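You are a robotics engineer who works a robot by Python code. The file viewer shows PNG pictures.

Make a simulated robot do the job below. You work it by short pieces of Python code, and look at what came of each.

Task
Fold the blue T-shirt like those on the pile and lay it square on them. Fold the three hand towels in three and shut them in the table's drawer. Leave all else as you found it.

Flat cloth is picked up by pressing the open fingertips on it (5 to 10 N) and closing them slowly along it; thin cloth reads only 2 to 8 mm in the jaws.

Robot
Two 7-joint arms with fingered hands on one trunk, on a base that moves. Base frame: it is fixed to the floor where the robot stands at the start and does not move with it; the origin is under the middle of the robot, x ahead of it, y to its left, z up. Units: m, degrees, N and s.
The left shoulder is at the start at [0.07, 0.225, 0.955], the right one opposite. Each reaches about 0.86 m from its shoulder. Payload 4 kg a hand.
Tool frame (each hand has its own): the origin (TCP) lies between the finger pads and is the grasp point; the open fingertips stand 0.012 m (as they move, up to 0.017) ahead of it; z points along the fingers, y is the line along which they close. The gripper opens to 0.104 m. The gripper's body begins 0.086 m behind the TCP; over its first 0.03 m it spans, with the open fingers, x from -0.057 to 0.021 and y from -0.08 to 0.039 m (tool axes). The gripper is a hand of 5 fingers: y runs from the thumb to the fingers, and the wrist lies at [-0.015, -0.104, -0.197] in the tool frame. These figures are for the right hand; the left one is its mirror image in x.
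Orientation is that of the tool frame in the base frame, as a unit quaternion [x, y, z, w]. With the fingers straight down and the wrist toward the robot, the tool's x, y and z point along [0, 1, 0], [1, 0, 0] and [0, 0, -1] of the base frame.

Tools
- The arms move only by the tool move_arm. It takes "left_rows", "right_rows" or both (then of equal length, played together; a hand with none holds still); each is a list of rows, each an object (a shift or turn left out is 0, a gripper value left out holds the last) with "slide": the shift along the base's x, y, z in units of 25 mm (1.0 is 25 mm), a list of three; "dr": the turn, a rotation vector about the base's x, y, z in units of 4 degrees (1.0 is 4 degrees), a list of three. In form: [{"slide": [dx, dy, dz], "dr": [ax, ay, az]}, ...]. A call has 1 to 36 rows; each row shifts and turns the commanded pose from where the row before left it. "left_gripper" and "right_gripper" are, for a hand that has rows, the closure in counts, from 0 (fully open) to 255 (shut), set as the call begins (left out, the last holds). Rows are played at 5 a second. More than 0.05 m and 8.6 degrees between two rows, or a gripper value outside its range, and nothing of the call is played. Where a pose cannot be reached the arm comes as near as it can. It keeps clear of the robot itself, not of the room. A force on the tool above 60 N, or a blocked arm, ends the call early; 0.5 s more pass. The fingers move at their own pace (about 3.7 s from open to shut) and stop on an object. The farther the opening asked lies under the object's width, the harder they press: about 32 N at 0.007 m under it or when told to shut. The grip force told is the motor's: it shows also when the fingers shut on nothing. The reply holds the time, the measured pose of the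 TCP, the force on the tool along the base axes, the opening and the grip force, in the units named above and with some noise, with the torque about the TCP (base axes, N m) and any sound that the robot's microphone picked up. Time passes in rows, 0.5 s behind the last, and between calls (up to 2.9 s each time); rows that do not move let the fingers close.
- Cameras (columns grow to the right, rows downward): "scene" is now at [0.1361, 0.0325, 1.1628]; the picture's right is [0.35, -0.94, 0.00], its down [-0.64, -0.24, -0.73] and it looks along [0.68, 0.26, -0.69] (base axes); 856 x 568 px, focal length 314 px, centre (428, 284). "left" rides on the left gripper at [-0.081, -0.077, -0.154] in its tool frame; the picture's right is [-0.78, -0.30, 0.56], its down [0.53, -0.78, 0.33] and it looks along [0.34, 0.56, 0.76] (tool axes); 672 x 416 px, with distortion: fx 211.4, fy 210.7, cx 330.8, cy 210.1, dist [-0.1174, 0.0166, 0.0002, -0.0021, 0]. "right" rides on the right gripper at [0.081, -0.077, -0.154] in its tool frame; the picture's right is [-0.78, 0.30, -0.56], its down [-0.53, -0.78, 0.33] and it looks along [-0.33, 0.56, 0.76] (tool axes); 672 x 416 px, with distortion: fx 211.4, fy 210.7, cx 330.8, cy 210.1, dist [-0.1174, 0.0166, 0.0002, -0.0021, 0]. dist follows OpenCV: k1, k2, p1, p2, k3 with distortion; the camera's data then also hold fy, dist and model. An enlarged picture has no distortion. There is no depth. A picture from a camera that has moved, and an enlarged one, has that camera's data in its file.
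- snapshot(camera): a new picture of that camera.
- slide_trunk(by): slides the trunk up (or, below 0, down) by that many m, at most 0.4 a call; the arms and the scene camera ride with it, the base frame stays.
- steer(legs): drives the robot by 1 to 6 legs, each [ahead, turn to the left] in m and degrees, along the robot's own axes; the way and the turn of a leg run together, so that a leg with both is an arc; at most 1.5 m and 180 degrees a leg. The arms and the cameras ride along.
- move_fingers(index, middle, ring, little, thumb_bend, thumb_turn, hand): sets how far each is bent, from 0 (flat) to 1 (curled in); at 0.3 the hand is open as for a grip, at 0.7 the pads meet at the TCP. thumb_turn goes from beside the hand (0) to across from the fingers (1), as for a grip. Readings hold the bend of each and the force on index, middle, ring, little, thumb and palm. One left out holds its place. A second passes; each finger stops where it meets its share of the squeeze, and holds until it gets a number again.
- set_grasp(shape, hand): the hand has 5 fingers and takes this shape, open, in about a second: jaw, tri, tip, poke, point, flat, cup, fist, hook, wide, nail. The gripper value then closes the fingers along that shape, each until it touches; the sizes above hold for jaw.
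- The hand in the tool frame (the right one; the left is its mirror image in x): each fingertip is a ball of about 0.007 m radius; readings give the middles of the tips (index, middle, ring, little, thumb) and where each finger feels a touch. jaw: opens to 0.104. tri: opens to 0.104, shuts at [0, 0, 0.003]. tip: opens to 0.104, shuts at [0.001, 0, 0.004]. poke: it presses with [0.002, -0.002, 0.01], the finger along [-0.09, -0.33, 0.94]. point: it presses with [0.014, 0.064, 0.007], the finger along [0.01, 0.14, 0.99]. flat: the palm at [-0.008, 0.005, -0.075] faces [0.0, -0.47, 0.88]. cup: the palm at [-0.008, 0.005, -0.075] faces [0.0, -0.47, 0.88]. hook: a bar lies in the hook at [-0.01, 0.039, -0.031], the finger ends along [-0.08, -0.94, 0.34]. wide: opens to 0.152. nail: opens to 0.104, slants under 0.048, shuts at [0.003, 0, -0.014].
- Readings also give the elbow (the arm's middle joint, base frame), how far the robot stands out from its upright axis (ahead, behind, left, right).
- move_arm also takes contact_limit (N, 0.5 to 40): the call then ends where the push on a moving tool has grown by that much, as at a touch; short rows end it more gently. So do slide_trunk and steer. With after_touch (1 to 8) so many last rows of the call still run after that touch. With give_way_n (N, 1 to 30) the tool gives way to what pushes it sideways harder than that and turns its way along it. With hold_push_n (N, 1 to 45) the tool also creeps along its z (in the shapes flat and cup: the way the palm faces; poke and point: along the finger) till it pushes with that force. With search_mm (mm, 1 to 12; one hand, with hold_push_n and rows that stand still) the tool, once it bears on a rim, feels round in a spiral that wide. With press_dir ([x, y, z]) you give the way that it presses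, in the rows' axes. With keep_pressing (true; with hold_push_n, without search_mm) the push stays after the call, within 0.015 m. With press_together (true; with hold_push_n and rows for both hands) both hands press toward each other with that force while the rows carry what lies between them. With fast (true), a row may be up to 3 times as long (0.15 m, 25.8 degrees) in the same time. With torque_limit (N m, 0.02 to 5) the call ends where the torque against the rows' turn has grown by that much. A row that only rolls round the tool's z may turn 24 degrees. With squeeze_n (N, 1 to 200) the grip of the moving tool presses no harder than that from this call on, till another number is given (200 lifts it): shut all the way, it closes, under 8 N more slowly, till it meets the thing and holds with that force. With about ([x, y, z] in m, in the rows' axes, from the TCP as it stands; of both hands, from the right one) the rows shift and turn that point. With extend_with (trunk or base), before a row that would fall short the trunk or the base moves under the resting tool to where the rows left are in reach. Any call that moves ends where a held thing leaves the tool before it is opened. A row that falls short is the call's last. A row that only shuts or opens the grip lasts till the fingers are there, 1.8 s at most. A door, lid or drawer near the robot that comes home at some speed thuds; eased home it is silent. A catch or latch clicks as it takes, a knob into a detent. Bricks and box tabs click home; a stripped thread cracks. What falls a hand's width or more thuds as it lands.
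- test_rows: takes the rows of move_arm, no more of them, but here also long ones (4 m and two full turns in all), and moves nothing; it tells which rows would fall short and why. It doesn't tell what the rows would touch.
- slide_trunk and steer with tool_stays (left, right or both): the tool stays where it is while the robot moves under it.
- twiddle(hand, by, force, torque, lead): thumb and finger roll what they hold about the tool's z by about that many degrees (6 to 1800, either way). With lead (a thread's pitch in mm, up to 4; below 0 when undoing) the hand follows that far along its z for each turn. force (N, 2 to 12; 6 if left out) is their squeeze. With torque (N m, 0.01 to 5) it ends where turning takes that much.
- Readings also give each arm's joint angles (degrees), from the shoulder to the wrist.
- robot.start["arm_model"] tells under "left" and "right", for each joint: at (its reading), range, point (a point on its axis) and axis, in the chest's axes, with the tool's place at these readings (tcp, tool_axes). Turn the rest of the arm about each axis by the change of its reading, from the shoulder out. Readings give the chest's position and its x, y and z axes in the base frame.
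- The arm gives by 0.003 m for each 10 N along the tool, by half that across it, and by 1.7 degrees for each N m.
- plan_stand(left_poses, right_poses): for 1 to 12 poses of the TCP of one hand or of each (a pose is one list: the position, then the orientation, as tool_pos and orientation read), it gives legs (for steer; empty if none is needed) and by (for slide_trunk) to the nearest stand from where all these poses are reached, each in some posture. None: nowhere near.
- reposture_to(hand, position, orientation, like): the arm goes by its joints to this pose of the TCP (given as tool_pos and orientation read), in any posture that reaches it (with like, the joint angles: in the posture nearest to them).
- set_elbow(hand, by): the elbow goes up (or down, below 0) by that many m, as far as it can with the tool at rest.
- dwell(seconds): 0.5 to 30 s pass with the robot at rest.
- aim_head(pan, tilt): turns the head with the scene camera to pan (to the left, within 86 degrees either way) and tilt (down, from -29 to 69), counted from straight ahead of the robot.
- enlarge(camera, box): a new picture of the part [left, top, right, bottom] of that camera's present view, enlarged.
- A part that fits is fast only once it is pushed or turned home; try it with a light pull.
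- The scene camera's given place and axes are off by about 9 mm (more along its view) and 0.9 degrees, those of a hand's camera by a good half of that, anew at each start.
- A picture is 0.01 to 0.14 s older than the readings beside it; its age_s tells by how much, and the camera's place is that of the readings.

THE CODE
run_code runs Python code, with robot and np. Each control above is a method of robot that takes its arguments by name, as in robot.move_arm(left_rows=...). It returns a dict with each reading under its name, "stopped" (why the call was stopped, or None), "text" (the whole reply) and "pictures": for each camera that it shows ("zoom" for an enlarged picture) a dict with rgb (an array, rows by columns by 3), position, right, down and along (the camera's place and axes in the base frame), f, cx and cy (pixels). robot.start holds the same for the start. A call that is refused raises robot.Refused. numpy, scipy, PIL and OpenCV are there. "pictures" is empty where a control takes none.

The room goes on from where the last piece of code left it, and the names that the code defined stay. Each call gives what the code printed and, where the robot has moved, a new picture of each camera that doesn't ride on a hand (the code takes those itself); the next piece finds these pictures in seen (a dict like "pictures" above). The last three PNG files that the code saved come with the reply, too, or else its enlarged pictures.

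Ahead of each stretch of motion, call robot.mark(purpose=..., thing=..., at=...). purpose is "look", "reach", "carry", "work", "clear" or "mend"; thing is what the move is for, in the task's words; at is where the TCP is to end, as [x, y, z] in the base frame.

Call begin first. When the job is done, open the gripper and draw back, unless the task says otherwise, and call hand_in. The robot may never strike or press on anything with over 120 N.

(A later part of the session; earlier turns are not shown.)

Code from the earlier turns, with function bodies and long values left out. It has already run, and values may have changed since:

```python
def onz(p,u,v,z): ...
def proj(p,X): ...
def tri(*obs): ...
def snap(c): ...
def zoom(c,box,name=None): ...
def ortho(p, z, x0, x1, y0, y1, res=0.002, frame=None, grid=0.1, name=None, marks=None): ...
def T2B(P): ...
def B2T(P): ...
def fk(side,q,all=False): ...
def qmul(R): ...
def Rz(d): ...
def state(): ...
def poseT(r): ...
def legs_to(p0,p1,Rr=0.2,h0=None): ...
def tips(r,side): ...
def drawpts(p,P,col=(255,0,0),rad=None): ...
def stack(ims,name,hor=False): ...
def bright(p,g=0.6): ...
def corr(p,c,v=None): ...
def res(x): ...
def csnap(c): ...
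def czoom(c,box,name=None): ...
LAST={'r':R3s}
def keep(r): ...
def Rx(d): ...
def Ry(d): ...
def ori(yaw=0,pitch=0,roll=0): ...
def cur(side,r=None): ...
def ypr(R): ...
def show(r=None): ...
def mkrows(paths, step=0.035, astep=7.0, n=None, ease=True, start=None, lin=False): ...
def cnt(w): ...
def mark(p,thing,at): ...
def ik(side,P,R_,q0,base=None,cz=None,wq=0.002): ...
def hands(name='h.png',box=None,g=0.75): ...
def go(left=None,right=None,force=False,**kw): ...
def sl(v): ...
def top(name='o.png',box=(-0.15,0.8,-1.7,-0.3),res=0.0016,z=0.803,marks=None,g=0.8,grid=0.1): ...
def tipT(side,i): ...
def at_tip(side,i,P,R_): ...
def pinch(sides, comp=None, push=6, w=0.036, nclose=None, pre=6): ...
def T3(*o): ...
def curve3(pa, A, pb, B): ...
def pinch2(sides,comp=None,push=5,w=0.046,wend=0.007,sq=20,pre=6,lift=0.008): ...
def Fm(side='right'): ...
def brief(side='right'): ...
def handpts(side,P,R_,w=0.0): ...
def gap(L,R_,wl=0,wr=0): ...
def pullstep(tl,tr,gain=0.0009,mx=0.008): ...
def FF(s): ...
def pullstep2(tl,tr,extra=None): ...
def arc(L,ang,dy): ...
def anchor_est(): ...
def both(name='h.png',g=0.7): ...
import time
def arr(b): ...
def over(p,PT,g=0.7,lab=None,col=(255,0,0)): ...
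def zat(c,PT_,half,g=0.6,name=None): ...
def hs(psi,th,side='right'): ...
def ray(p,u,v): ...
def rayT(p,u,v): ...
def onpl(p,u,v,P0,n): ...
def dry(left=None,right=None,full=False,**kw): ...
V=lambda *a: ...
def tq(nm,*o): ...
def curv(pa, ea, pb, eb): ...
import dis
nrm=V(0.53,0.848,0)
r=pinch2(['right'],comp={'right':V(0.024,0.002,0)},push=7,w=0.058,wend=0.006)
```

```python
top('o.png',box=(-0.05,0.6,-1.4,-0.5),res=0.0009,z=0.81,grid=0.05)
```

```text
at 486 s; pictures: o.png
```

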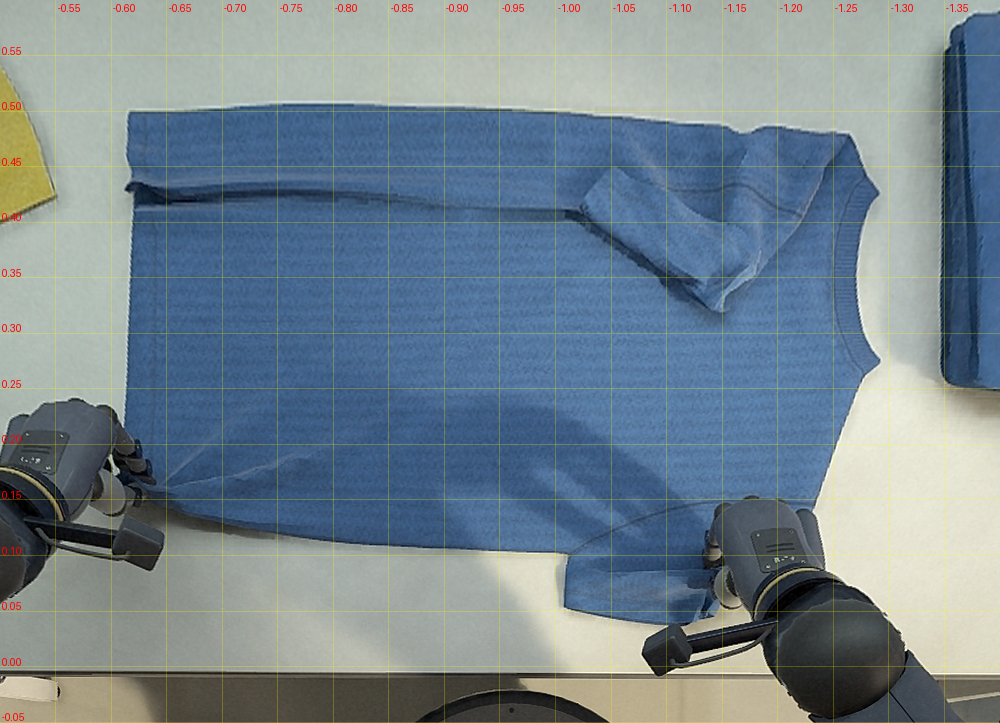

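```python
wl=[(V(0.185,-0.638,0.856),ori(-3,-2)),(V(0.212,-0.637,0.86),ori(-3,0)),(V(0.235,-0.637,0.846),ori(-3,3)),(V(0.25,-0.637,0.83),ori(-3,6))]
wr=[(V(0.125,-1.143,0.888),ori(5,0)),(V(0.19,-1.145,0.922),ori(5,2)),(V(0.247,-1.146,0.88),ori(5,5)),(V(0.285,-1.146,0.84),ori(5,8))]
print(dry(left=wl,right=wr,step=0.02))
mark('work','blue T-shirt',(0.28,-0.89,0.83))
r=go(left=wl,right=wr,step=0.02,still=2)
top('o.png',box=(0.05,0.6,-1.4,-0.5),res=0.0009,z=0.81,grid=0.05)
hands('h.png',box=[150,110,520,410])
```

```text
(16, 'every row is in reach')
t 490.2 stopped: None | base [-0.227 -0.962  0.1  ] chest z 1.2961
  left [ 0.2501 -0.6378  0.8306] ypr [-3.   5.8 -0.2] F [ 0.1 -1.4  1.5] w 0.0 g 20.2 ff [0.1, 0.0, 0.0, 0.0, 0.0, 0.0] q [11.6, 54.1, -35.5, 102.6, 33.3, -53.6, 35.0] elb [-0.1  -0.48  1.1 ]
  right [ 0.2853 -1.146   0.8401] ypr [ 5.2  7.6 -0.3] F [-0.2 -0.   1.8] w 0.0 g 19.6 ff [0.0, 0.0, 0.0, 0.0, 0.0, 0.0] q [13.5, 21.9, -24.8, 100.1, 14.7, -75.3, 22.4] elb [-0.07 -1.3   1.  ]
   ["left joints allow a turn about the tool's z of: [190.0, -210.0]", "right joints allow a turn about the tool's z of: [100.0, -180.0]"]
at 490 s; pictures: scene, o.png, h.png
```

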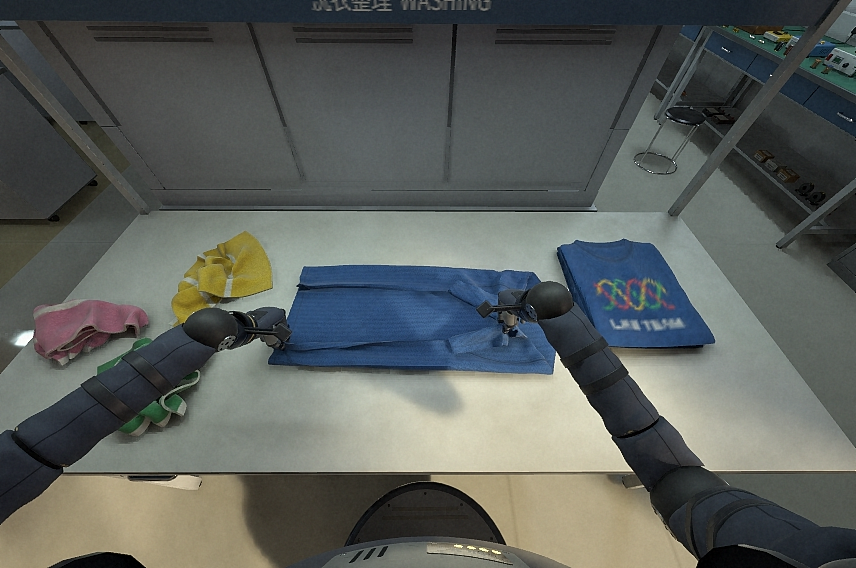

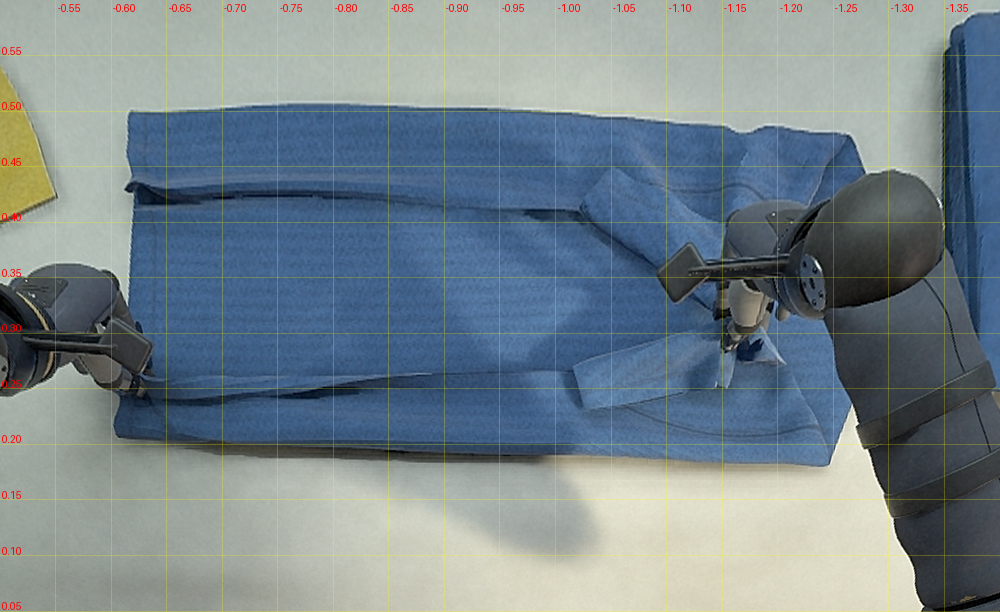

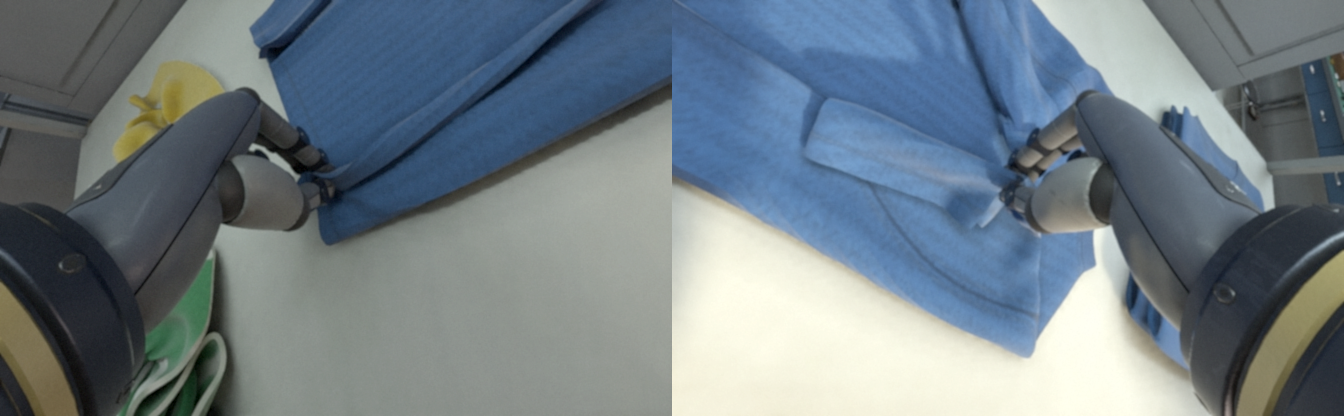

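```python
r=go(left=[(V(0.298,-0.635,0.824),ori(-3,8))],right=[(V(0.342,-1.15,0.834),ori(5,8))],n=6,still=2)
top('o.png',box=(0.05,0.6,-1.4,-0.5),res=0.0009,z=0.81,grid=0.05)
hands('h.png',box=[150,110,520,410])
```

```text
t 492.1 stopped: None | base [-0.227 -0.962  0.1  ] chest z 1.2961
  left [ 0.2979 -0.635   0.8235] ypr [-2.8  8.2  0.5] F [-1.6 -2.6  2.1] w 0.0 g 19.6 ff [0.1, 0.0, 0.1, 0.0, 0.0, 0.0] q [21.3, 47.6, -38.0, 91.0, 37.3, -56.6, 27.3] elb [-0.06 -0.5   1.09]
  right [ 0.3419 -1.1499  0.8343] ypr [4.9 8.2 0.2] F [-0.3 -0.6  1.4] w 0.0 g 20.0 ff [0.1, 0.0, 0.0, 0.0, 0.0, 0.1] q [22.4, 18.7, -25.0, 86.3, 17.1, -71.9, 18.6] elb [-0.02 -1.28  1.01]
   ["left joints allow a turn about the tool's z of: [110.0, -150.0]", "right joints allow a turn about the tool's z of: [120.0, -100.0]"]
at 492 s; pictures: scene, o.png, h.png
```

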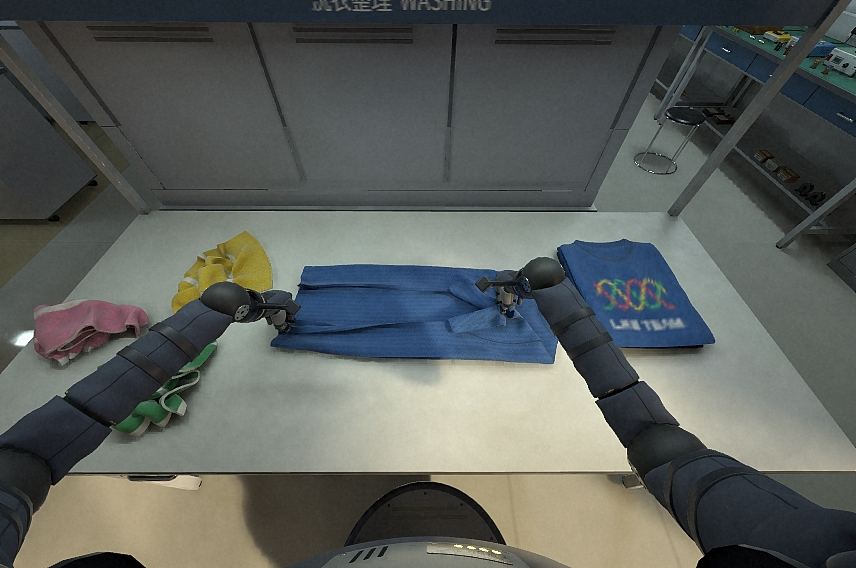

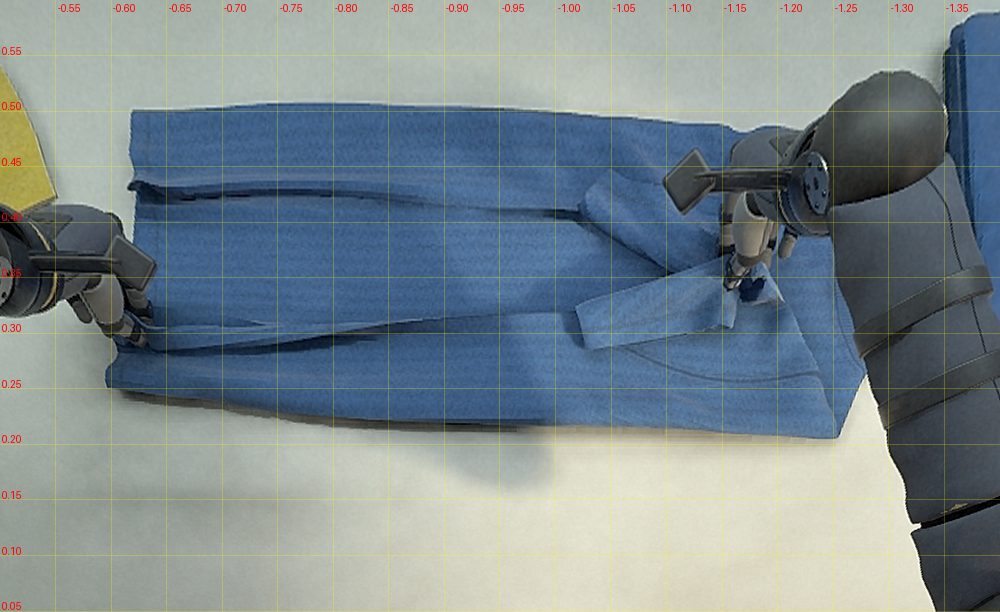

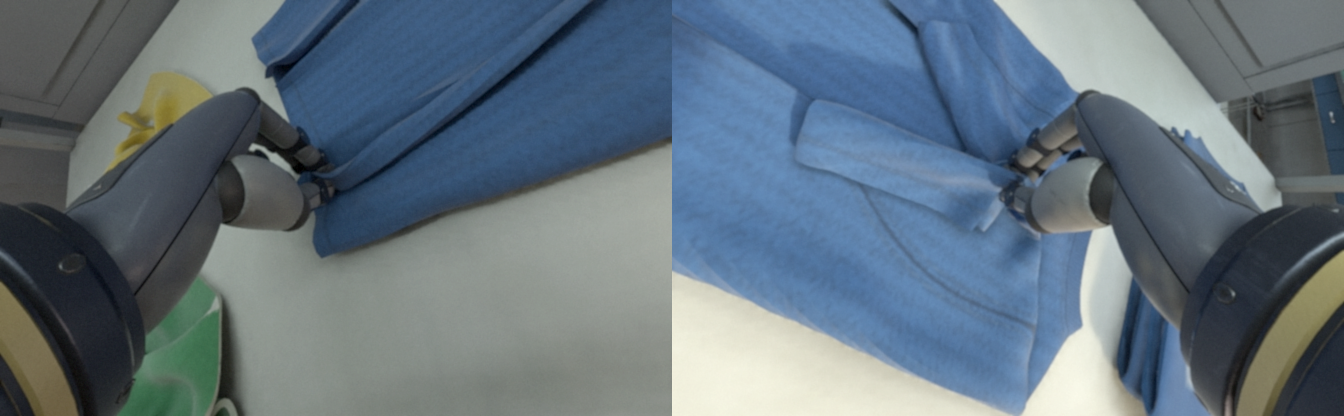

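```python
mark('clear','blue T-shirt',(0.32,-0.89,0.88))
r=keep(robot.move_arm(left_rows=[sl(V(0.0008,0,0.001))]*5,right_rows=[sl(V(0.002,0,0.001))]*5,left_gripper=cnt(0.026),right_gripper=cnt(0.03),squeeze_n=200))
r=go(left=[(V(0.31,-0.625,0.865),ori(-5,4)),(V(0.40,-0.58,0.92),ori(-40,-8))],right=[(V(0.36,-1.15,0.88),ori(8,4)),(V(0.25,-1.10,0.96),ori(45,0))],still=1)
top('o.png',box=(0.05,0.6,-1.4,-0.5),res=0.0009,z=0.81,grid=0.05)
hands('h.png',box=[150,110,520,410])
```

```text
t 495.9 stopped: None | base [-0.227 -0.962  0.1  ] chest z 1.2961
  left [ 0.3995 -0.5804  0.92  ] ypr [-40.1  -8.2  -0.1] F [-0.5 -2.1  1.1] w 0.0286 g 0.0 ff [0.0, 0.0, 0.0, 0.0, 0.1, 0.0] q [38.6, 47.4, -33.0, 63.7, 89.2, -54.9, -51.6] elb [-0.   -0.5   1.13]
  right [ 0.25   -1.0995  0.9598] ypr [44.9  0.4  0. ] F [ 2.1 -0.2  0.8] w 0.0305 g 0.0 ff [0.0, 0.0, 0.1, 0.0, 0.0, 0.1] q [19.7, 31.3, -25.1, 116.5, 44.8, -80.0, -5.8] elb [-0.04 -1.35  1.03]
   ["left joints allow a turn about the tool's z of: [40.0, -180.0]", "right joints allow a turn about the tool's z of: [100.0, -190.0]"]
at 496 s; pictures: scene, o.png, h.png
```

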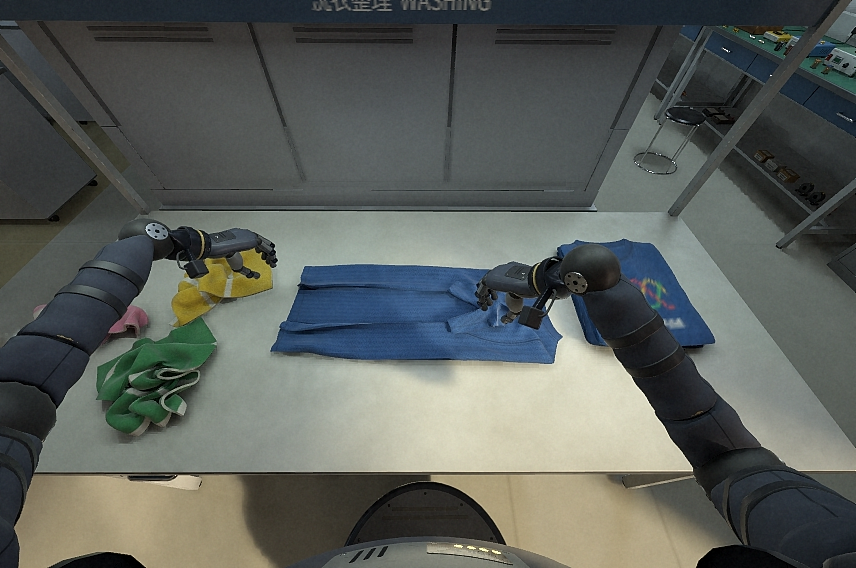

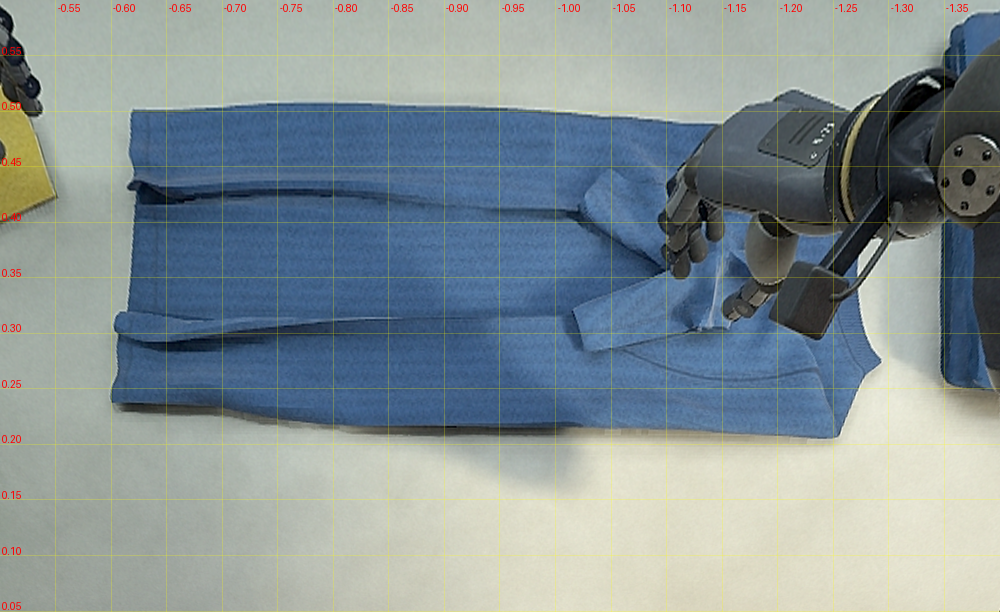

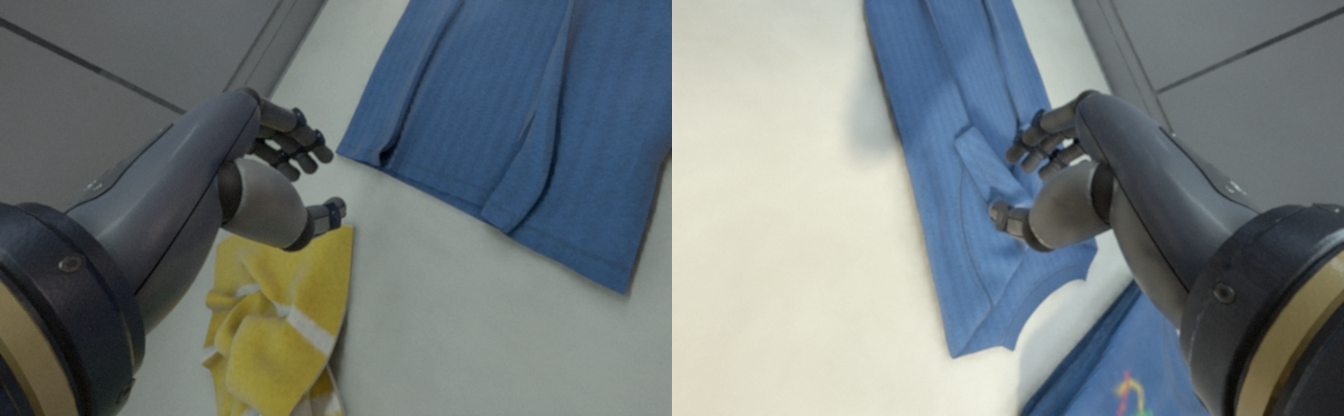

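```python
A=zat('scene',V(0.33,-1.13,0.82),40,0.6,'za.png')
B=zat('right',V(0.33,-1.13,0.82),55,0.7,'zb.png')
C=zat('left',V(0.37,-0.63,0.81),105,0.6,'zc.png')
```

```text
at 496 s; pictures: za.png, zb.png, zc.png
```

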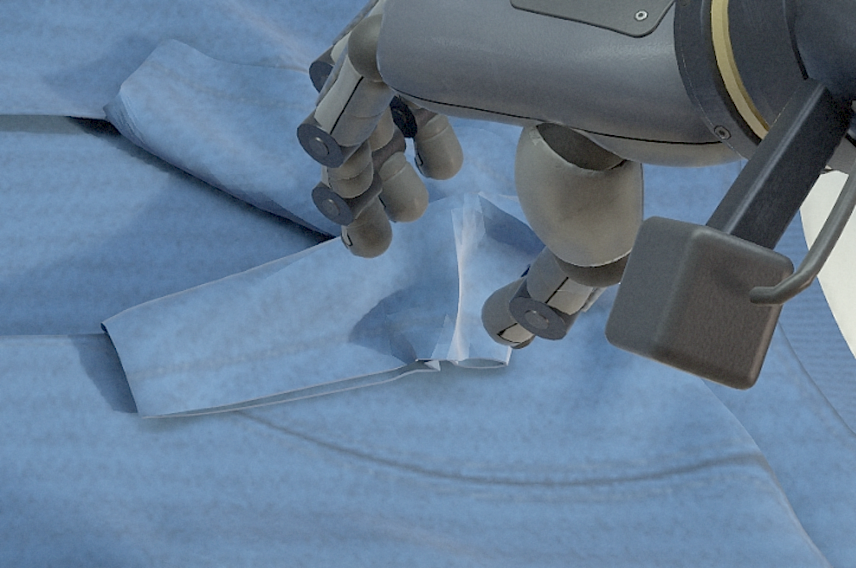

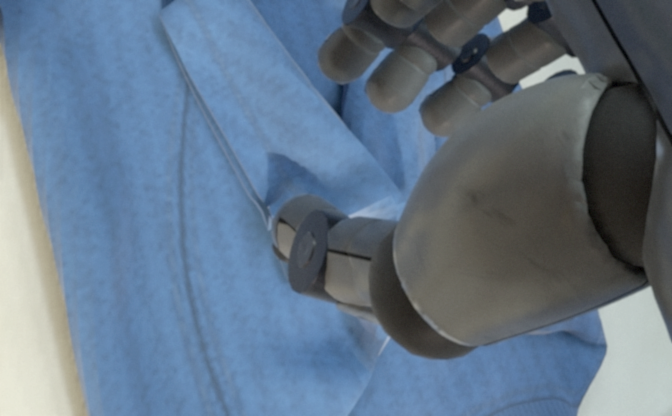

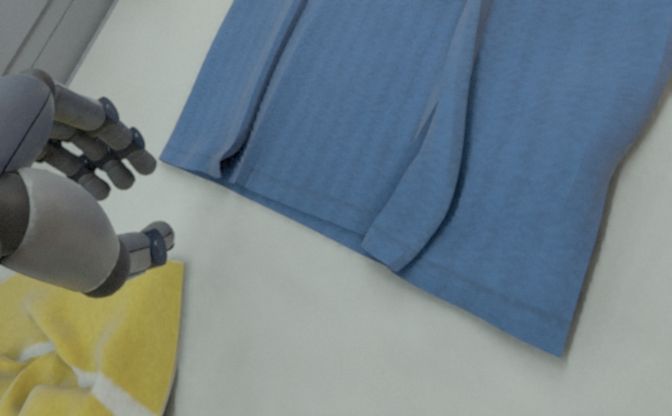

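```python
G=V(0,0,0)
tq('cuff corner',(A,141,416),(B,161,12)); tq('tip',(A,425,360),(B,268,215)); tq('ridge',(A,470,200),(B,398,198))
A2=zat('scene',V(0.37,-0.63,0.81),55,0.6,'za.png')
qL=LAST['r']['left_joint angles']; qR=LAST['r']['right_joint angles']
for cz in (1.10,1.16,1.22):
    print(cz)
    for nm,s,P_,R_,q in [('Ls','left',V(0.475,-0.635,0.815),ori(-70,-8),qL),('Le','left',V(0.455,-1.245,0.84),ori(-65,-25),qL),('Le2','left',V(0.455,-1.245,0.84),ori(-55,-32),qL),('Rs','right',V(0.265,-0.63,0.815),ori(80,6),qR),('Re','right',V(0.235,-1.24,0.84),ori(80,6),qR)]:
        x=ik(s,P_,R_,q,cz=cz); print('  ',nm,np.round(x[0]),round(float(x[1]),4),round(float(x[2]),3))
print(gap((V(0.475,-0.635,0.815),ori(-70,-8)),(V(0.265,-0.63,0.815),ori(80,6)),0.045,0.045), gap((V(0.455,-1.245,0.84),ori(-60,-28)),(V(0.235,-1.24,0.84),ori(80,6))))
```

```text
cuff corner [ 0.281 -1.027  0.813] [0.0008 0.0008] d=1.340
tip [ 0.298 -1.125  0.82 ] [0.0018 0.0018] d=1.423
ridge [ 0.338 -1.138  0.857] [0.0021 0.0021] d=1.464
1.1
   Ls [ 77.  23. -38.   7.  87. -82. -94.] 4.2423 1.834
   Le [ 76. -22. -90.  20. 128. -24. -55.] 13.4138 3.347
   Le2 [ 68. -22. -67.  24.  89. -18. -38.] 0.0013 0.0
   Rs [ 78. -22. -90.  50.  82. -48.  -9.] 19.4437 7.134
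   Re [  29.   45.  -12.  106.   80. -101.  -48.] 0.0 0.0
1.16
   Ls [ 72.  23. -50.   7. 101. -76. -98.] 8.9486 3.808
   Le [ 70. -22. -90.  18. 133. -20. -65.] 23.6283 5.094
   Le2 [ 67. -22. -90.  20. 140.  -9. -70.] 11.35 1.645
   Rs [ 70. -22. -90.  47.  76. -45. -11.] 23.0801 8.046
   Re [ 23.  44. -14. 103.  77. -94. -54.] 0.0 0.0
1.22
   Ls [  67.   22.  -53.    7.  106.  -69. -102.] 16.0245 6.601
   Le [ 64. -22. -90.  17. 141. -16. -78.] 39.0256 7.069
   Le2 [ 62. -22. -90.  19.  -8.   7.  75.] 29.7737 3.39
   Rs [ 62. -22. -90.  44.  71. -39. -14.] 29.4256 9.499
   Re [ 18.  42. -16.  98.  73. -87. -59.] 0.0001 0.0
(np.float64(0.05), (np.int64(22), np.int64(19)), np.float64(0.803), np.float64(0.804)) (np.float64(0.026), (np.int64(22), np.int64(18)), np.float64(0.829), np.float64(0.831))
at 496 s; pictures: za.png
```

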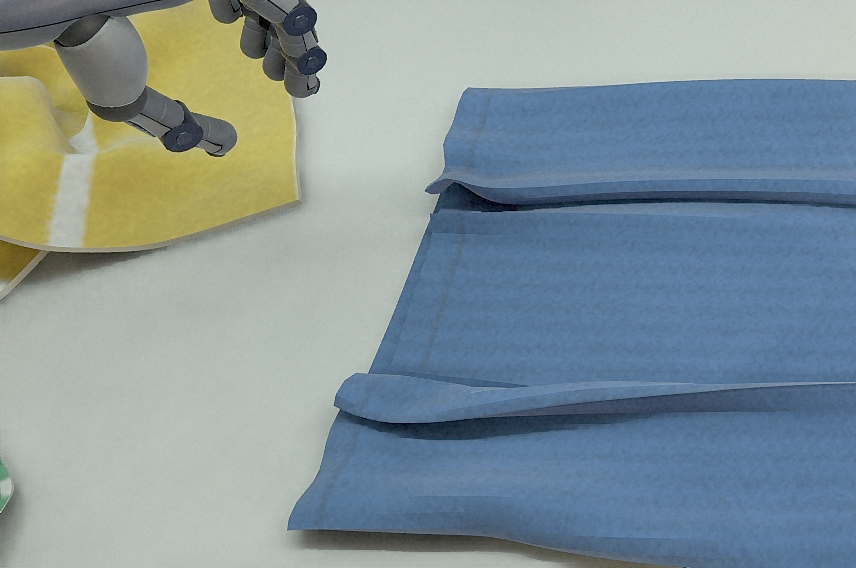

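```python
def okik(s,P_,R_,q,**kw):
    x=ik(s,P_,R_,q,**kw); qq=x[0]
    return (float(x[1])<0.3 and qq[3]>18 and qq[1]>-19 and abs(qq[5])<106), np.round(qq).astype(int).tolist(), round(float(x[1]),1)
for cz in (1.08,1.15):
    print('cz',cz)
    for yaw,pit in [(-60,-8),(-50,-8),(-40,-8),(-60,-15),(-50,-15),(-70,-20)]:
        print('  Ls',yaw,pit,okik('left',V(0.475,-0.635,0.815),ori(yaw,pit),qL,cz=cz))
    for yaw,pit in [(70,3),(60,3),(50,3),(40,3),(60,-5)]:
        print('  Rs',yaw,pit,okik('right',V(0.265,-0.63,0.815),ori(yaw,pit),qR,cz=cz))
    for yaw,pit in [(-55,-32),(-45,-32),(-45,-25),(-45,-15)]:
        print('  Le',yaw,pit,okik('left',V(0.455,-1.24,0.84),ori(yaw,pit),qL,cz=cz))
```

```text
cz 1.08
  Ls -60 -8 (np.True_, [69, 31, -38, 31, 88, -78, -73], 0.0)
  Ls -50 -8 (np.True_, [63, 36, -38, 46, 86, -70, -57], 0.0)
  Ls -40 -8 (np.True_, [59, 39, -38, 57, 81, -64, -41], 0.0)
  Ls -60 -15 (np.True_, [66, 32, -34, 32, 93, -77, -76], 0.0)
  Ls -50 -15 (np.True_, [59, 37, -34, 48, 92, -68, -61], 0.0)
  Ls -70 -20 (False, [76, 26, -40, 7, 102, -85, -97], 5.5)
  Rs 70 3 (False, [80, -22, -90, 53, 76, -49, 7], 12.8)
  Rs 60 3 (False, [80, -22, -90, 55, 67, -51, 22], 12.6)
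  Rs 50 3 (False, [79, -22, -90, 58, 59, -54, 37], 13.9)
  Rs 40 3 (False, [79, -22, -90, 60, 53, -58, 50], 16.5)
  Rs 60 -5 (False, [78, -22, -90, 56, 62, -48, 25], 1.2)
  Le -55 -32 (np.False_, [64, -22, -47, 31, 62, -26, -31], 0.0)
  Le -45 -32 (np.False_, [60, -22, -48, 39, 27, -26, 4], 0.0)
  Le -45 -25 (np.False_, [70, -22, -66, 32, 45, -28, 10], 0.0)
  Le -45 -15 (False, [81, -22, -90, 29, 72, -30, 13], 11.4)
cz 1.15
  Ls -60 -8 (np.False_, [69, 24, -36, 14, 88, -74, -86], 0.0)
  Ls -50 -8 (np.True_, [59, 32, -37, 38, 88, -66, -65], 0.0)
  Ls -40 -8 (np.True_, [54, 36, -38, 50, 83, -58, -49], 0.0)
  Ls -60 -15 (np.False_, [70, 24, -32, 7, 93, -75, -94], 0.2)
  Ls -50 -15 (np.True_, [55, 33, -33, 39, 93, -64, -71], 0.0)
  Ls -70 -20 (False, [69, 25, -38, 7, 103, -79, -103], 11.5)
  Rs 70 3 (False, [70, -22, -90, 50, 68, -44, 5], 16.2)
  Rs 60 3 (False, [70, -22, -90, 52, 58, -47, 20], 15.7)
  Rs 50 3 (False, [69, -22, -90, 54, 50, -50, 35], 16.7)
  Rs 40 3 (False, [68, -22, -90, 56, 43, -54, 48], 19.1)
  Rs 60 -5 (False, [68, -22, -90, 52, 53, -43, 23], 4.3)
  Le -55 -32 (False, [69, -22, -90, 20, 139, -11, -67], 6.2)
  Le -45 -32 (False, [68, -22, -90, 25, 40, -7, 35], 0.9)
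  Le -45 -25 (False, [70, -22, -90, 26, 56, -14, 20], 7.8)
  Le -45 -15 (False, [73, -22, -90, 27, 64, -23, 15], 19.7)
at 496 s; pictures: none, as the robot has not moved
```

```python
x=fk('left',qL,all=True); print(type(x),len(x),[np.shape(i) for i in x])
print(np.round(x[-1],3) if len(x)>2 else x)
out=[]
for ins in dis.get_instructions(ik):
    if ins.opname.startswith(('LOAD_CONST','LOAD_GLOBAL','LOAD_FAST','STORE_FAST','LOAD_ATTR','BINARY_OP','LOAD_DEREF','STORE_DEREF')): out.append(('=' if ins.opname.startswith('STORE') else '')+str(ins.argrepr).replace(' + NULL','').replace('|self','')[:30])
print(' '.join(out))
print(robot.start['arm_model']['left']['range'])
```

```text
<class 'tuple'> 4 [(3,), (3, 3), (7, 3), (7, 3)]
[[ 0.    -1.    -0.   ]
 [ 0.781 -0.     0.624]
 [-0.422 -0.736  0.529]
 [-0.04  -0.568 -0.822]
 [-0.999  0.004  0.046]
 [ 0.022 -0.831  0.556]
 [-0.541  0.457  0.706]]
base poseT LAST 'r' base =b cz LAST 'r' 'chest position' 2 cz =cz Rz b 2 =Rb, Rb T np array P b 0 b 1 cz - @ =Pc Rb T R_ @ =Rc np array AM side 'range' T =lo, hi Pc Rc q0 side wq <code object f at 0x7f04993b36 =f least_squares f np clip q0 lo 1.01 + hi 1.01 - lo 1 + hi 1 - ('bounds',) =s s x np linalg norm s fun None 3 np linalg norm s fun 3 6 3 /
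[[-66.0, 170.0], [-23.0, 147.0], [-147.0, 147.0], [2.0, 144.0], [-164.0, 164.0], [-115.0, 115.0], [-172.0, 172.0]]
at 496 s; pictures: none, as the robot has not moved
```

```python
hp=handpts('left',V(0,0,0),np.eye(3)); print(type(hp),[np.shape(h) for h in hp] if isinstance(hp,tuple) else np.shape(hp))
def armpts(side,q,base,cz,P_,R_,w=0.02):
    J=fk(side,q,all=True)[2]; Rb=Rz(base[2]); J=J@Rb.T+V(base[0],base[1],cz)
    pts=[J[1]+(J[3]-J[1])*t for t in np.linspace(0.3,1,4)]+[J[3]+(J[5]-J[3])*t for t in np.linspace(0.15,1,6)]
    rad=[0.055]*4+[0.048]*6
    H=handpts(side,P_,R_,w)
    Hp,Hr=(H if isinstance(H,tuple) else (H[:,:3],H[:,3]))
    return np.vstack([pts,Hp]),np.r_[rad,Hr]
def clear2(a,b):
    d=np.linalg.norm(a[0][:,None]-b[0][None],axis=2)-a[1][:,None]-b[1][None]; return d.min()
qL0=np.array([30,45,-35,95,35,-50,20.]); qR0=np.array([25,35,-30,100,40,-60,0.])
def feas(base,cz,Lp,Rp):
    a=ik('left',*Lp,qL0,base=base,cz=cz); b=ik('right',*Rp,qR0,base=base,cz=cz)
    def m(x): q=x[0]; return min(q[3]-7,q[1]+23,115-abs(q[5]),144-q[3]) if x[1]<0.2 else -float(x[1])
    return m(a),m(b),clear2(armpts('left',a[0],base,cz,*Lp),armpts('right',b[0],base,cz,*Rp))
t_=time.time()
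resu=[]
for Y in (-0.86,-0.962,-1.06):
  for hd in (0,15,30,45):
    for cz in (1.12,):
        base=(-0.227,Y,hd)
        s=feas(base,cz,(V(0.265,-0.63,0.815),ori(-50,-6)),(V(0.475,-0.635,0.815),ori(55,-3)))
        e=feas(base,cz,(V(0.235,-1.24,0.84),ori(-65,-8)),(V(0.455,-1.24,0.84),ori(70,-10)))
        print(base,cz,'start',np.round(s,2),'end',np.round(e,2))
print(time.time()-t_)
```

```text
<class 'tuple'> [(24, 3), (24,)]
(-0.227, -0.86, 0) 1.12 start [ 31.54 -23.99   0.06] end [-1.764e+01 -5.330e+00  1.000e-02]
(-0.227, -0.86, 15) 1.12 start [44.1  16.    0.06] end [-7.628e+01  1.991e+01 -3.000e-02]
(-0.227, -0.86, 30) 1.12 start [36.83 40.31  0.06] end [-1.339e+02  1.679e+01 -5.000e-02]
(-0.227, -0.86, 45) 1.12 start [15.38 47.59  0.06] end [-1.6745e+02  8.1100e+00 -5.0000e-02]
(-0.227, -0.962, 0) 1.12 start [ 4.089e+01 -6.946e+01  6.000e-02] end [ 8.51 27.28  0.04]
(-0.227, -0.962, 15) 1.12 start [ 42.79 -21.93   0.06] end [-14.67  26.93   0.05]
(-0.227, -0.962, 30) 1.12 start [38.26 24.01  0.06] end [-6.623e+01  2.270e+01  1.000e-02]
(-0.227, -0.962, 45) 1.12 start [17.65 47.82  0.06] end [-1.1033e+02  1.1260e+01 -4.0000e-02]
(-0.227, -1.06, 0) 1.12 start [ 3.7790e+01 -1.3088e+02  6.0000e-02] end [24.64 32.73  0.08]
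(-0.227, -1.06, 15) 1.12 start [ 3.538e+01 -6.690e+01  6.000e-02] end [ 8.02 33.44  0.08]
(-0.227, -1.06, 30) 1.12 start [ 32.27 -25.02   0.06] end [-14.8   31.79   0.08]
(-0.227, -1.06, 45) 1.12 start [13.71 24.25  0.06] end [-6.075e+01  1.869e+01  2.000e-02]
7.375930070877075
at 496 s; pictures: none, as the robot has not moved
```

```python
for X,Y in [(-0.227,-0.962),(-0.227,-1.1),(-0.227,-1.2),(-0.227,-1.3),(-0.227,-1.38)]:
  for hd in (0,20,40,55):
    base=(X,Y,hd); cz=1.12
    s=feas(base,cz,(V(0.255,-0.95,0.818),ori(60,3)),(V(0.455,-0.95,0.818),ori(70,3)))
    print(base,'pickup',np.round(s,2).tolist())
for X,Y in [(-0.227,-1.2),(-0.227,-1.3),(-0.227,-1.38),(-0.227,-1.49)]:
  for hd in (0,-15,-30):
    base=(X,Y,hd); cz=1.15
    s=feas(base,cz,(V(0.62,-1.39,1.14),ori(-20,-50)),(V(0.62,-1.59,1.14),ori(-10,-50)))
    e=feas(base,cz,(V(0.26,-1.39,0.86),ori(-25,-25)),(V(0.26,-1.59,0.86),ori(-10,-25)))
    print(base,'land',np.round(s,2).tolist(),'end',np.round(e,2).tolist())
```

```text
(-0.227, -0.962, 0) pickup [1.0, 19.43, -0.03]
(-0.227, -0.962, 20) pickup [1.0, 36.09, -0.01]
(-0.227, -0.962, 40) pickup [-35.7, 41.94, 0.01]
(-0.227, -0.962, 55) pickup [-66.46, 27.86, -0.01]
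(-0.227, -1.1, 0) pickup [1.0, -10.01, -0.01]
(-0.227, -1.1, 20) pickup [1.0, 33.93, 0.01]
(-0.227, -1.1, 40) pickup [1.0, 39.81, 0.02]
(-0.227, -1.1, 55) pickup [-28.76, 44.81, 0.03]
(-0.227, -1.2, 0) pickup [1.0, -36.64, 0.0]
(-0.227, -1.2, 20) pickup [1.0, 16.46, 0.01]
(-0.227, -1.2, 40) pickup [7.58, 41.46, 0.03]
(-0.227, -1.2, 55) pickup [-6.95, 42.93, 0.03]
(-0.227, -1.3, 0) pickup [1.0, -81.39, 0.02]
(-0.227, -1.3, 20) pickup [3.71, -23.71, 0.01]
(-0.227, -1.3, 40) pickup [14.14, 34.77, 0.03]
(-0.227, -1.3, 55) pickup [1.0, 43.46, 0.03]
(-0.227, -1.38, 0) pickup [9.08, -130.25, 0.03]
(-0.227, -1.38, 20) pickup [11.02, -54.95, 0.01]
(-0.227, -1.38, 40) pickup [20.83, -10.75, 0.02]
(-0.227, -1.38, 55) pickup [3.15, 37.14, 0.03]
(-0.227, -1.2, 0) land [-21.78, 47.69, 0.02] end [15.62, 17.0, 0.03]
(-0.227, -1.2, -15) land [21.78, 16.03, 0.02] end [27.68, 26.17, 0.03]
(-0.227, -1.2, -30) land [43.61, -51.25, 0.02] end [21.42, 38.32, 0.03]
(-0.227, -1.3, 0) land [12.02, 39.2, 0.02] end [29.33, 10.41, 0.03]
(-0.227, -1.3, -15) land [35.0, 18.71, 0.02] end [18.05, 20.79, 0.03]
(-0.227, -1.3, -30) land [56.21, -39.45, 0.02] end [7.43, 31.73, 0.03]
(-0.227, -1.38, 0) land [23.46, 32.75, 0.02] end [20.37, 9.91, 0.03]
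(-0.227, -1.38, -15) land [45.27, 12.81, 0.02] end [9.5, 20.86, 0.03]
(-0.227, -1.38, -30) land [54.38, -42.65, 0.02] end [-4.95, 24.01, 0.03]
(-0.227, -1.49, 0) land [37.13, 23.77, 0.02] end [13.93, 16.27, 0.03]
(-0.227, -1.49, -15) land [59.23, -1.1, 0.02] end [4.27, 23.79, 0.03]
(-0.227, -1.49, -30) land [52.76, -66.01, 0.02] end [-11.17, 14.1, 0.03]
at 496 s; pictures: none, as the robot has not moved
```

```python
w=[(V(0.245,-1.122,0.86),ori(10,0)),(V(0.255,-1.122,0.8265),ori(5,0)),(V(0.33,-1.124,0.828),ori(5,0)),(V(0.43,-1.126,0.834),ori(5,0)),(V(0.44,-1.08,0.89),ori(20,-5))]
print(dry(right=w,step=0.022))
mark('work','blue T-shirt',(0.43,-1.126,0.834))
r=go(right=w,rg=cnt(0.014),step=0.022,still=1)
A=zat('scene',V(0.36,-1.13,0.82),45,0.6,'za.png')
B=zat('right',V(0.37,-1.13,0.82),100,0.7,'zb.png')
```

```text
(20, 'every row is in reach')
t 500.4 stopped: None | base [-0.227 -0.962  0.1  ] chest z 1.2966
  left [ 0.3994 -0.5804  0.9197] ypr [-40.1  -8.1   0. ] F [ 0.4 -1.7  0.3] w 0.0286 g 0.0 ff [0.1, 0.0, 0.0, 0.0, 0.0, 0.0] q [38.6, 47.4, -33.0, 63.7, 89.2, -54.9, -51.6] elb [-0.   -0.5   1.13]
  right [ 0.4399 -1.0802  0.8902] ypr [20.  -5.4  0.1] F [ 1.6 -1.8 -1.6] w 0.0151 g 0.0 ff [0.1, 0.1, 0.0, 0.0, 0.0, 0.0] q [35.0, 13.1, -28.9, 73.7, 23.9, -57.5, 3.9] elb [ 0.04 -1.25  1.04]
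   ["right joints allow a turn about the tool's z of: [110.0, -70.0]"]
at 500 s; pictures: scene, za.png, zb.png
```

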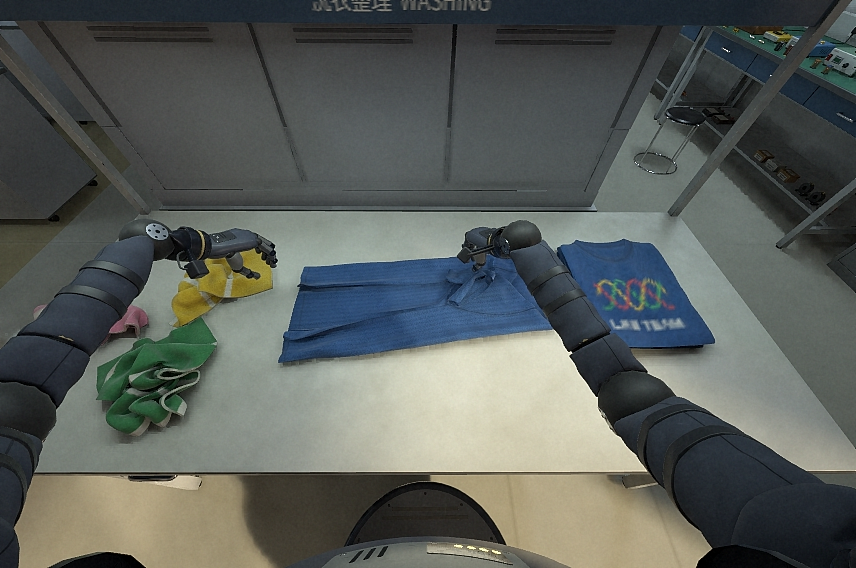

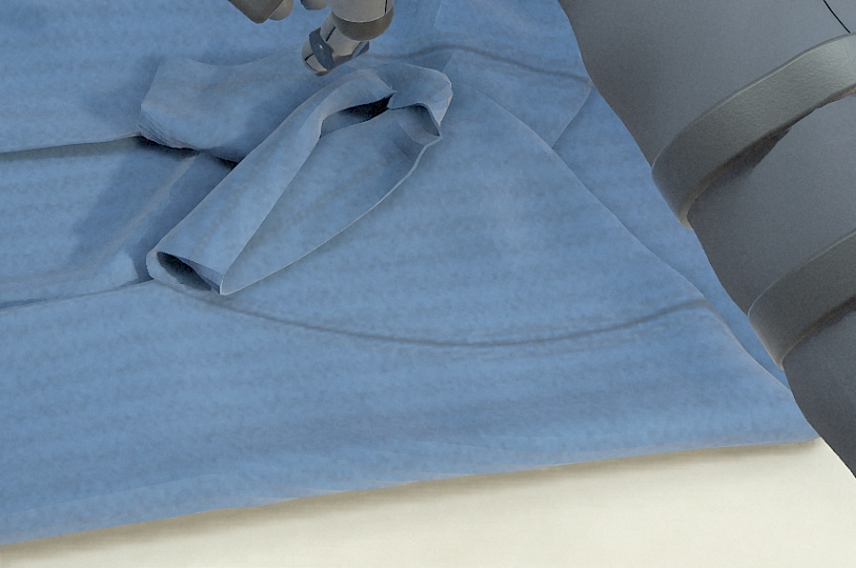

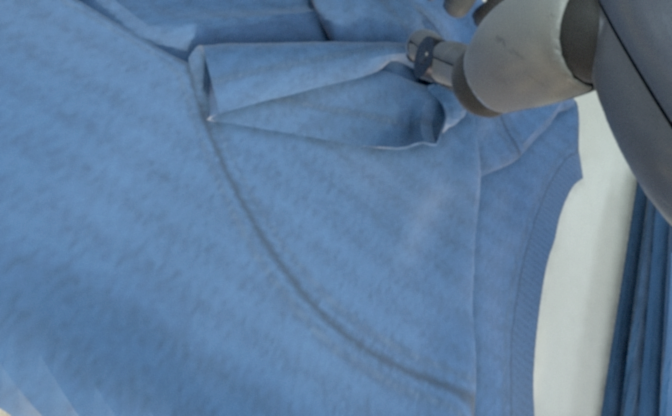

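```python
top('o.png',box=(0.1,0.65,-1.4,-0.5),res=0.0009,z=0.81,grid=0.05)
tq('cuff corner',(A,222,293),(B,209,121)); tq('tip lower',(A,440,138),(B,437,142)); tq('upper',(A,322,125),(B,388,68)); tq('roll end',(A,152,255),(B,190,55))
```

```text
cuff corner [ 0.354 -1.046  0.823] [0.0005 0.0005] d=1.378
tip lower [ 0.416 -1.138  0.845] [0.0005 0.0005] d=1.477
upper [ 0.423 -1.09   0.845] [0.0002 0.0002] d=1.443
roll end [ 0.364 -1.019  0.835] [0.001 0.001] d=1.367
at 500 s; pictures: o.png
```

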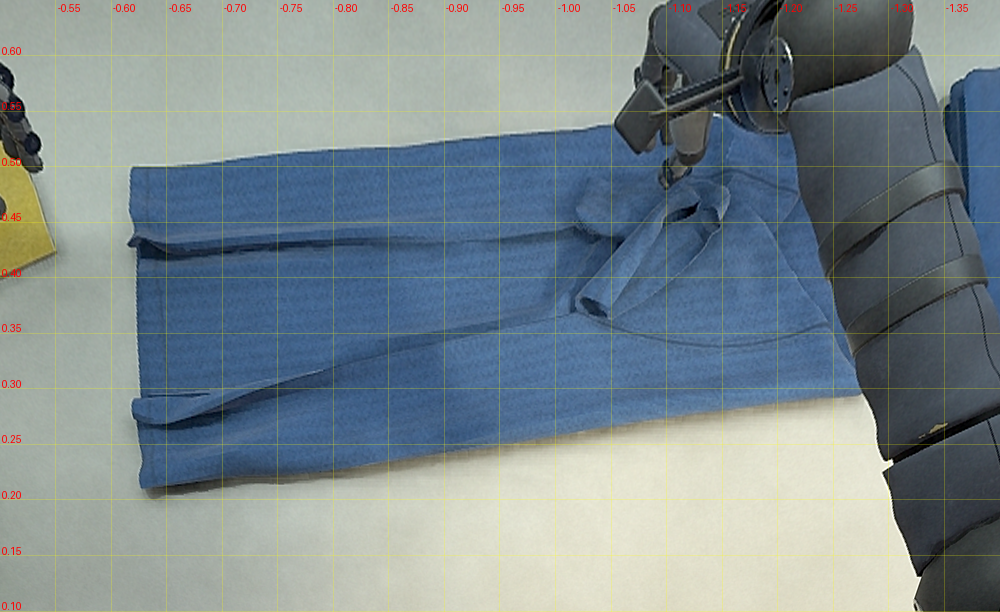

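```python
mark('reach','blue T-shirt',(0.36,-0.63,0.87))
r=go(left=[(V(0.235,-0.62,0.885),ori(-58,-6))],right=[(V(0.47,-1.03,0.91),ori(25,-5))],lg=cnt(0.045),rg=cnt(0.045),quiet=True)
keep(robot.slide_trunk(by=-0.17,tool_stays='both'))
keep(robot.steer(legs=[[0,30]],tool_stays='left')); show()
top('o.png',box=(0.1,0.65,-1.4,-0.5),res=0.0009,z=0.81,grid=0.05)
both()
```

```text
t 510.2 stopped: None | base [-0.227 -0.961 30.   ] chest z 1.1265
  left [ 0.2356 -0.6207  0.8852] ypr [-58.2  -6.1  -0.1] F [0.6 1.  1. ] w 0.0451 g 0.1 ff [0.1, 0.0, 0.1, 0.1, 0.0, 0.0] q [58.0, 25.1, -45.8, 79.9, 87.0, -81.3, -48.0] elb [-0.11 -0.49  0.98]
  right [ 0.4117 -0.6727  0.9094] ypr [55.  -4.9 -0.2] F [1.3 3.5 0.1] w 0.0451 g 0.1 ff [0.0, 0.0, 0.0, 0.1, 0.0, 0.0] q [55.2, 8.1, -29.0, 75.0, 29.5, -78.9, 4.2] elb [ 0.21 -1.01  0.95]
at 510 s; pictures: scene, o.png, h.png
```

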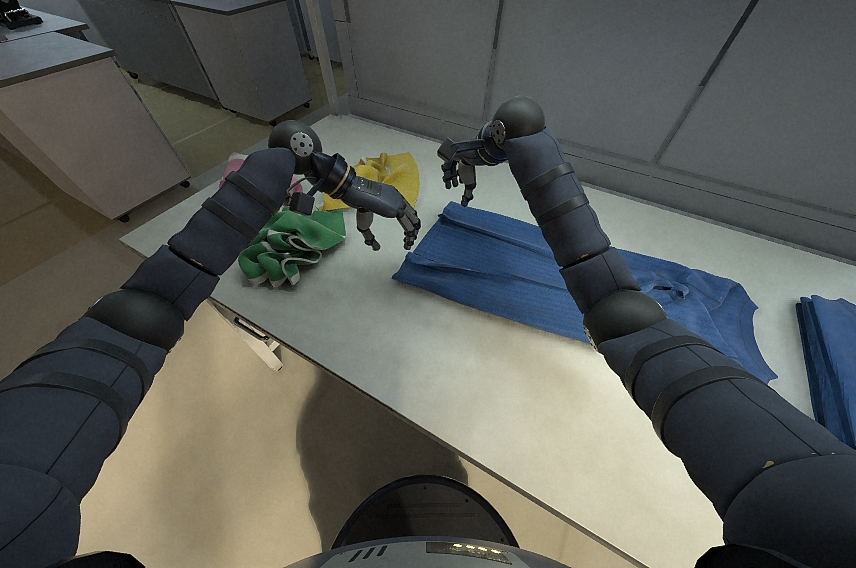

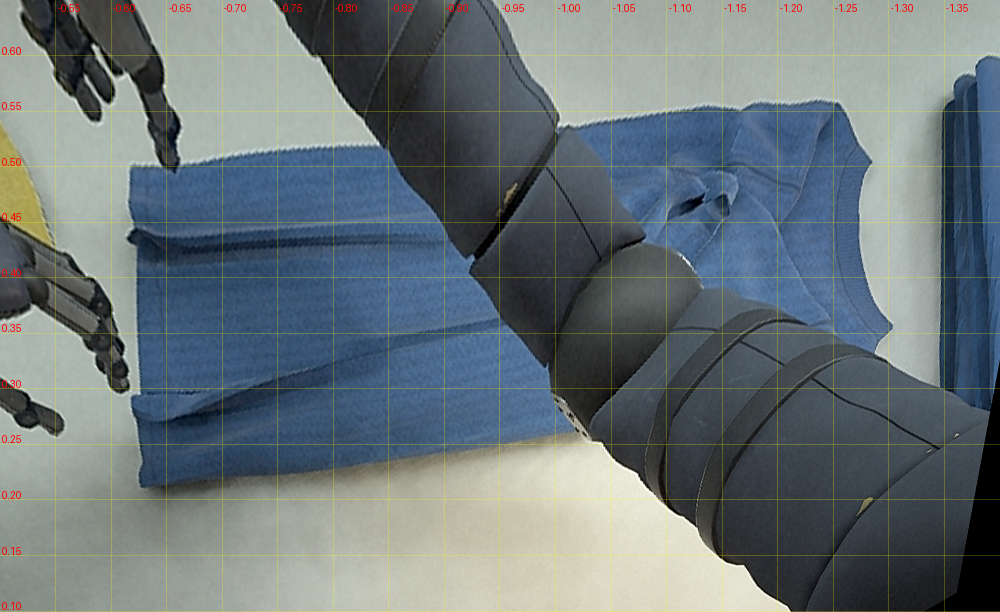

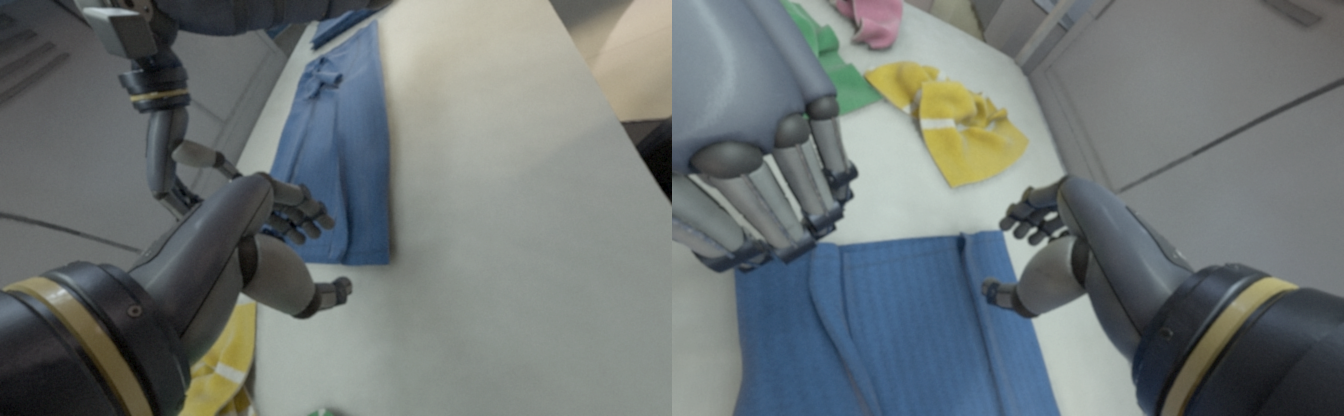

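```python
A=zat('scene',V(0.25,-0.65,0.81),26,0.6,'za.png')
B=zat('left',V(0.25,-0.65,0.81),42,0.6,'zb.png')
C=zat('right',V(0.46,-0.65,0.81),45,0.7,'zc.png')
A2=zat('scene',V(0.46,-0.65,0.81),22,0.6)
```

```text
at 510 s; pictures: zb.png, zc.png, tmp.png
```

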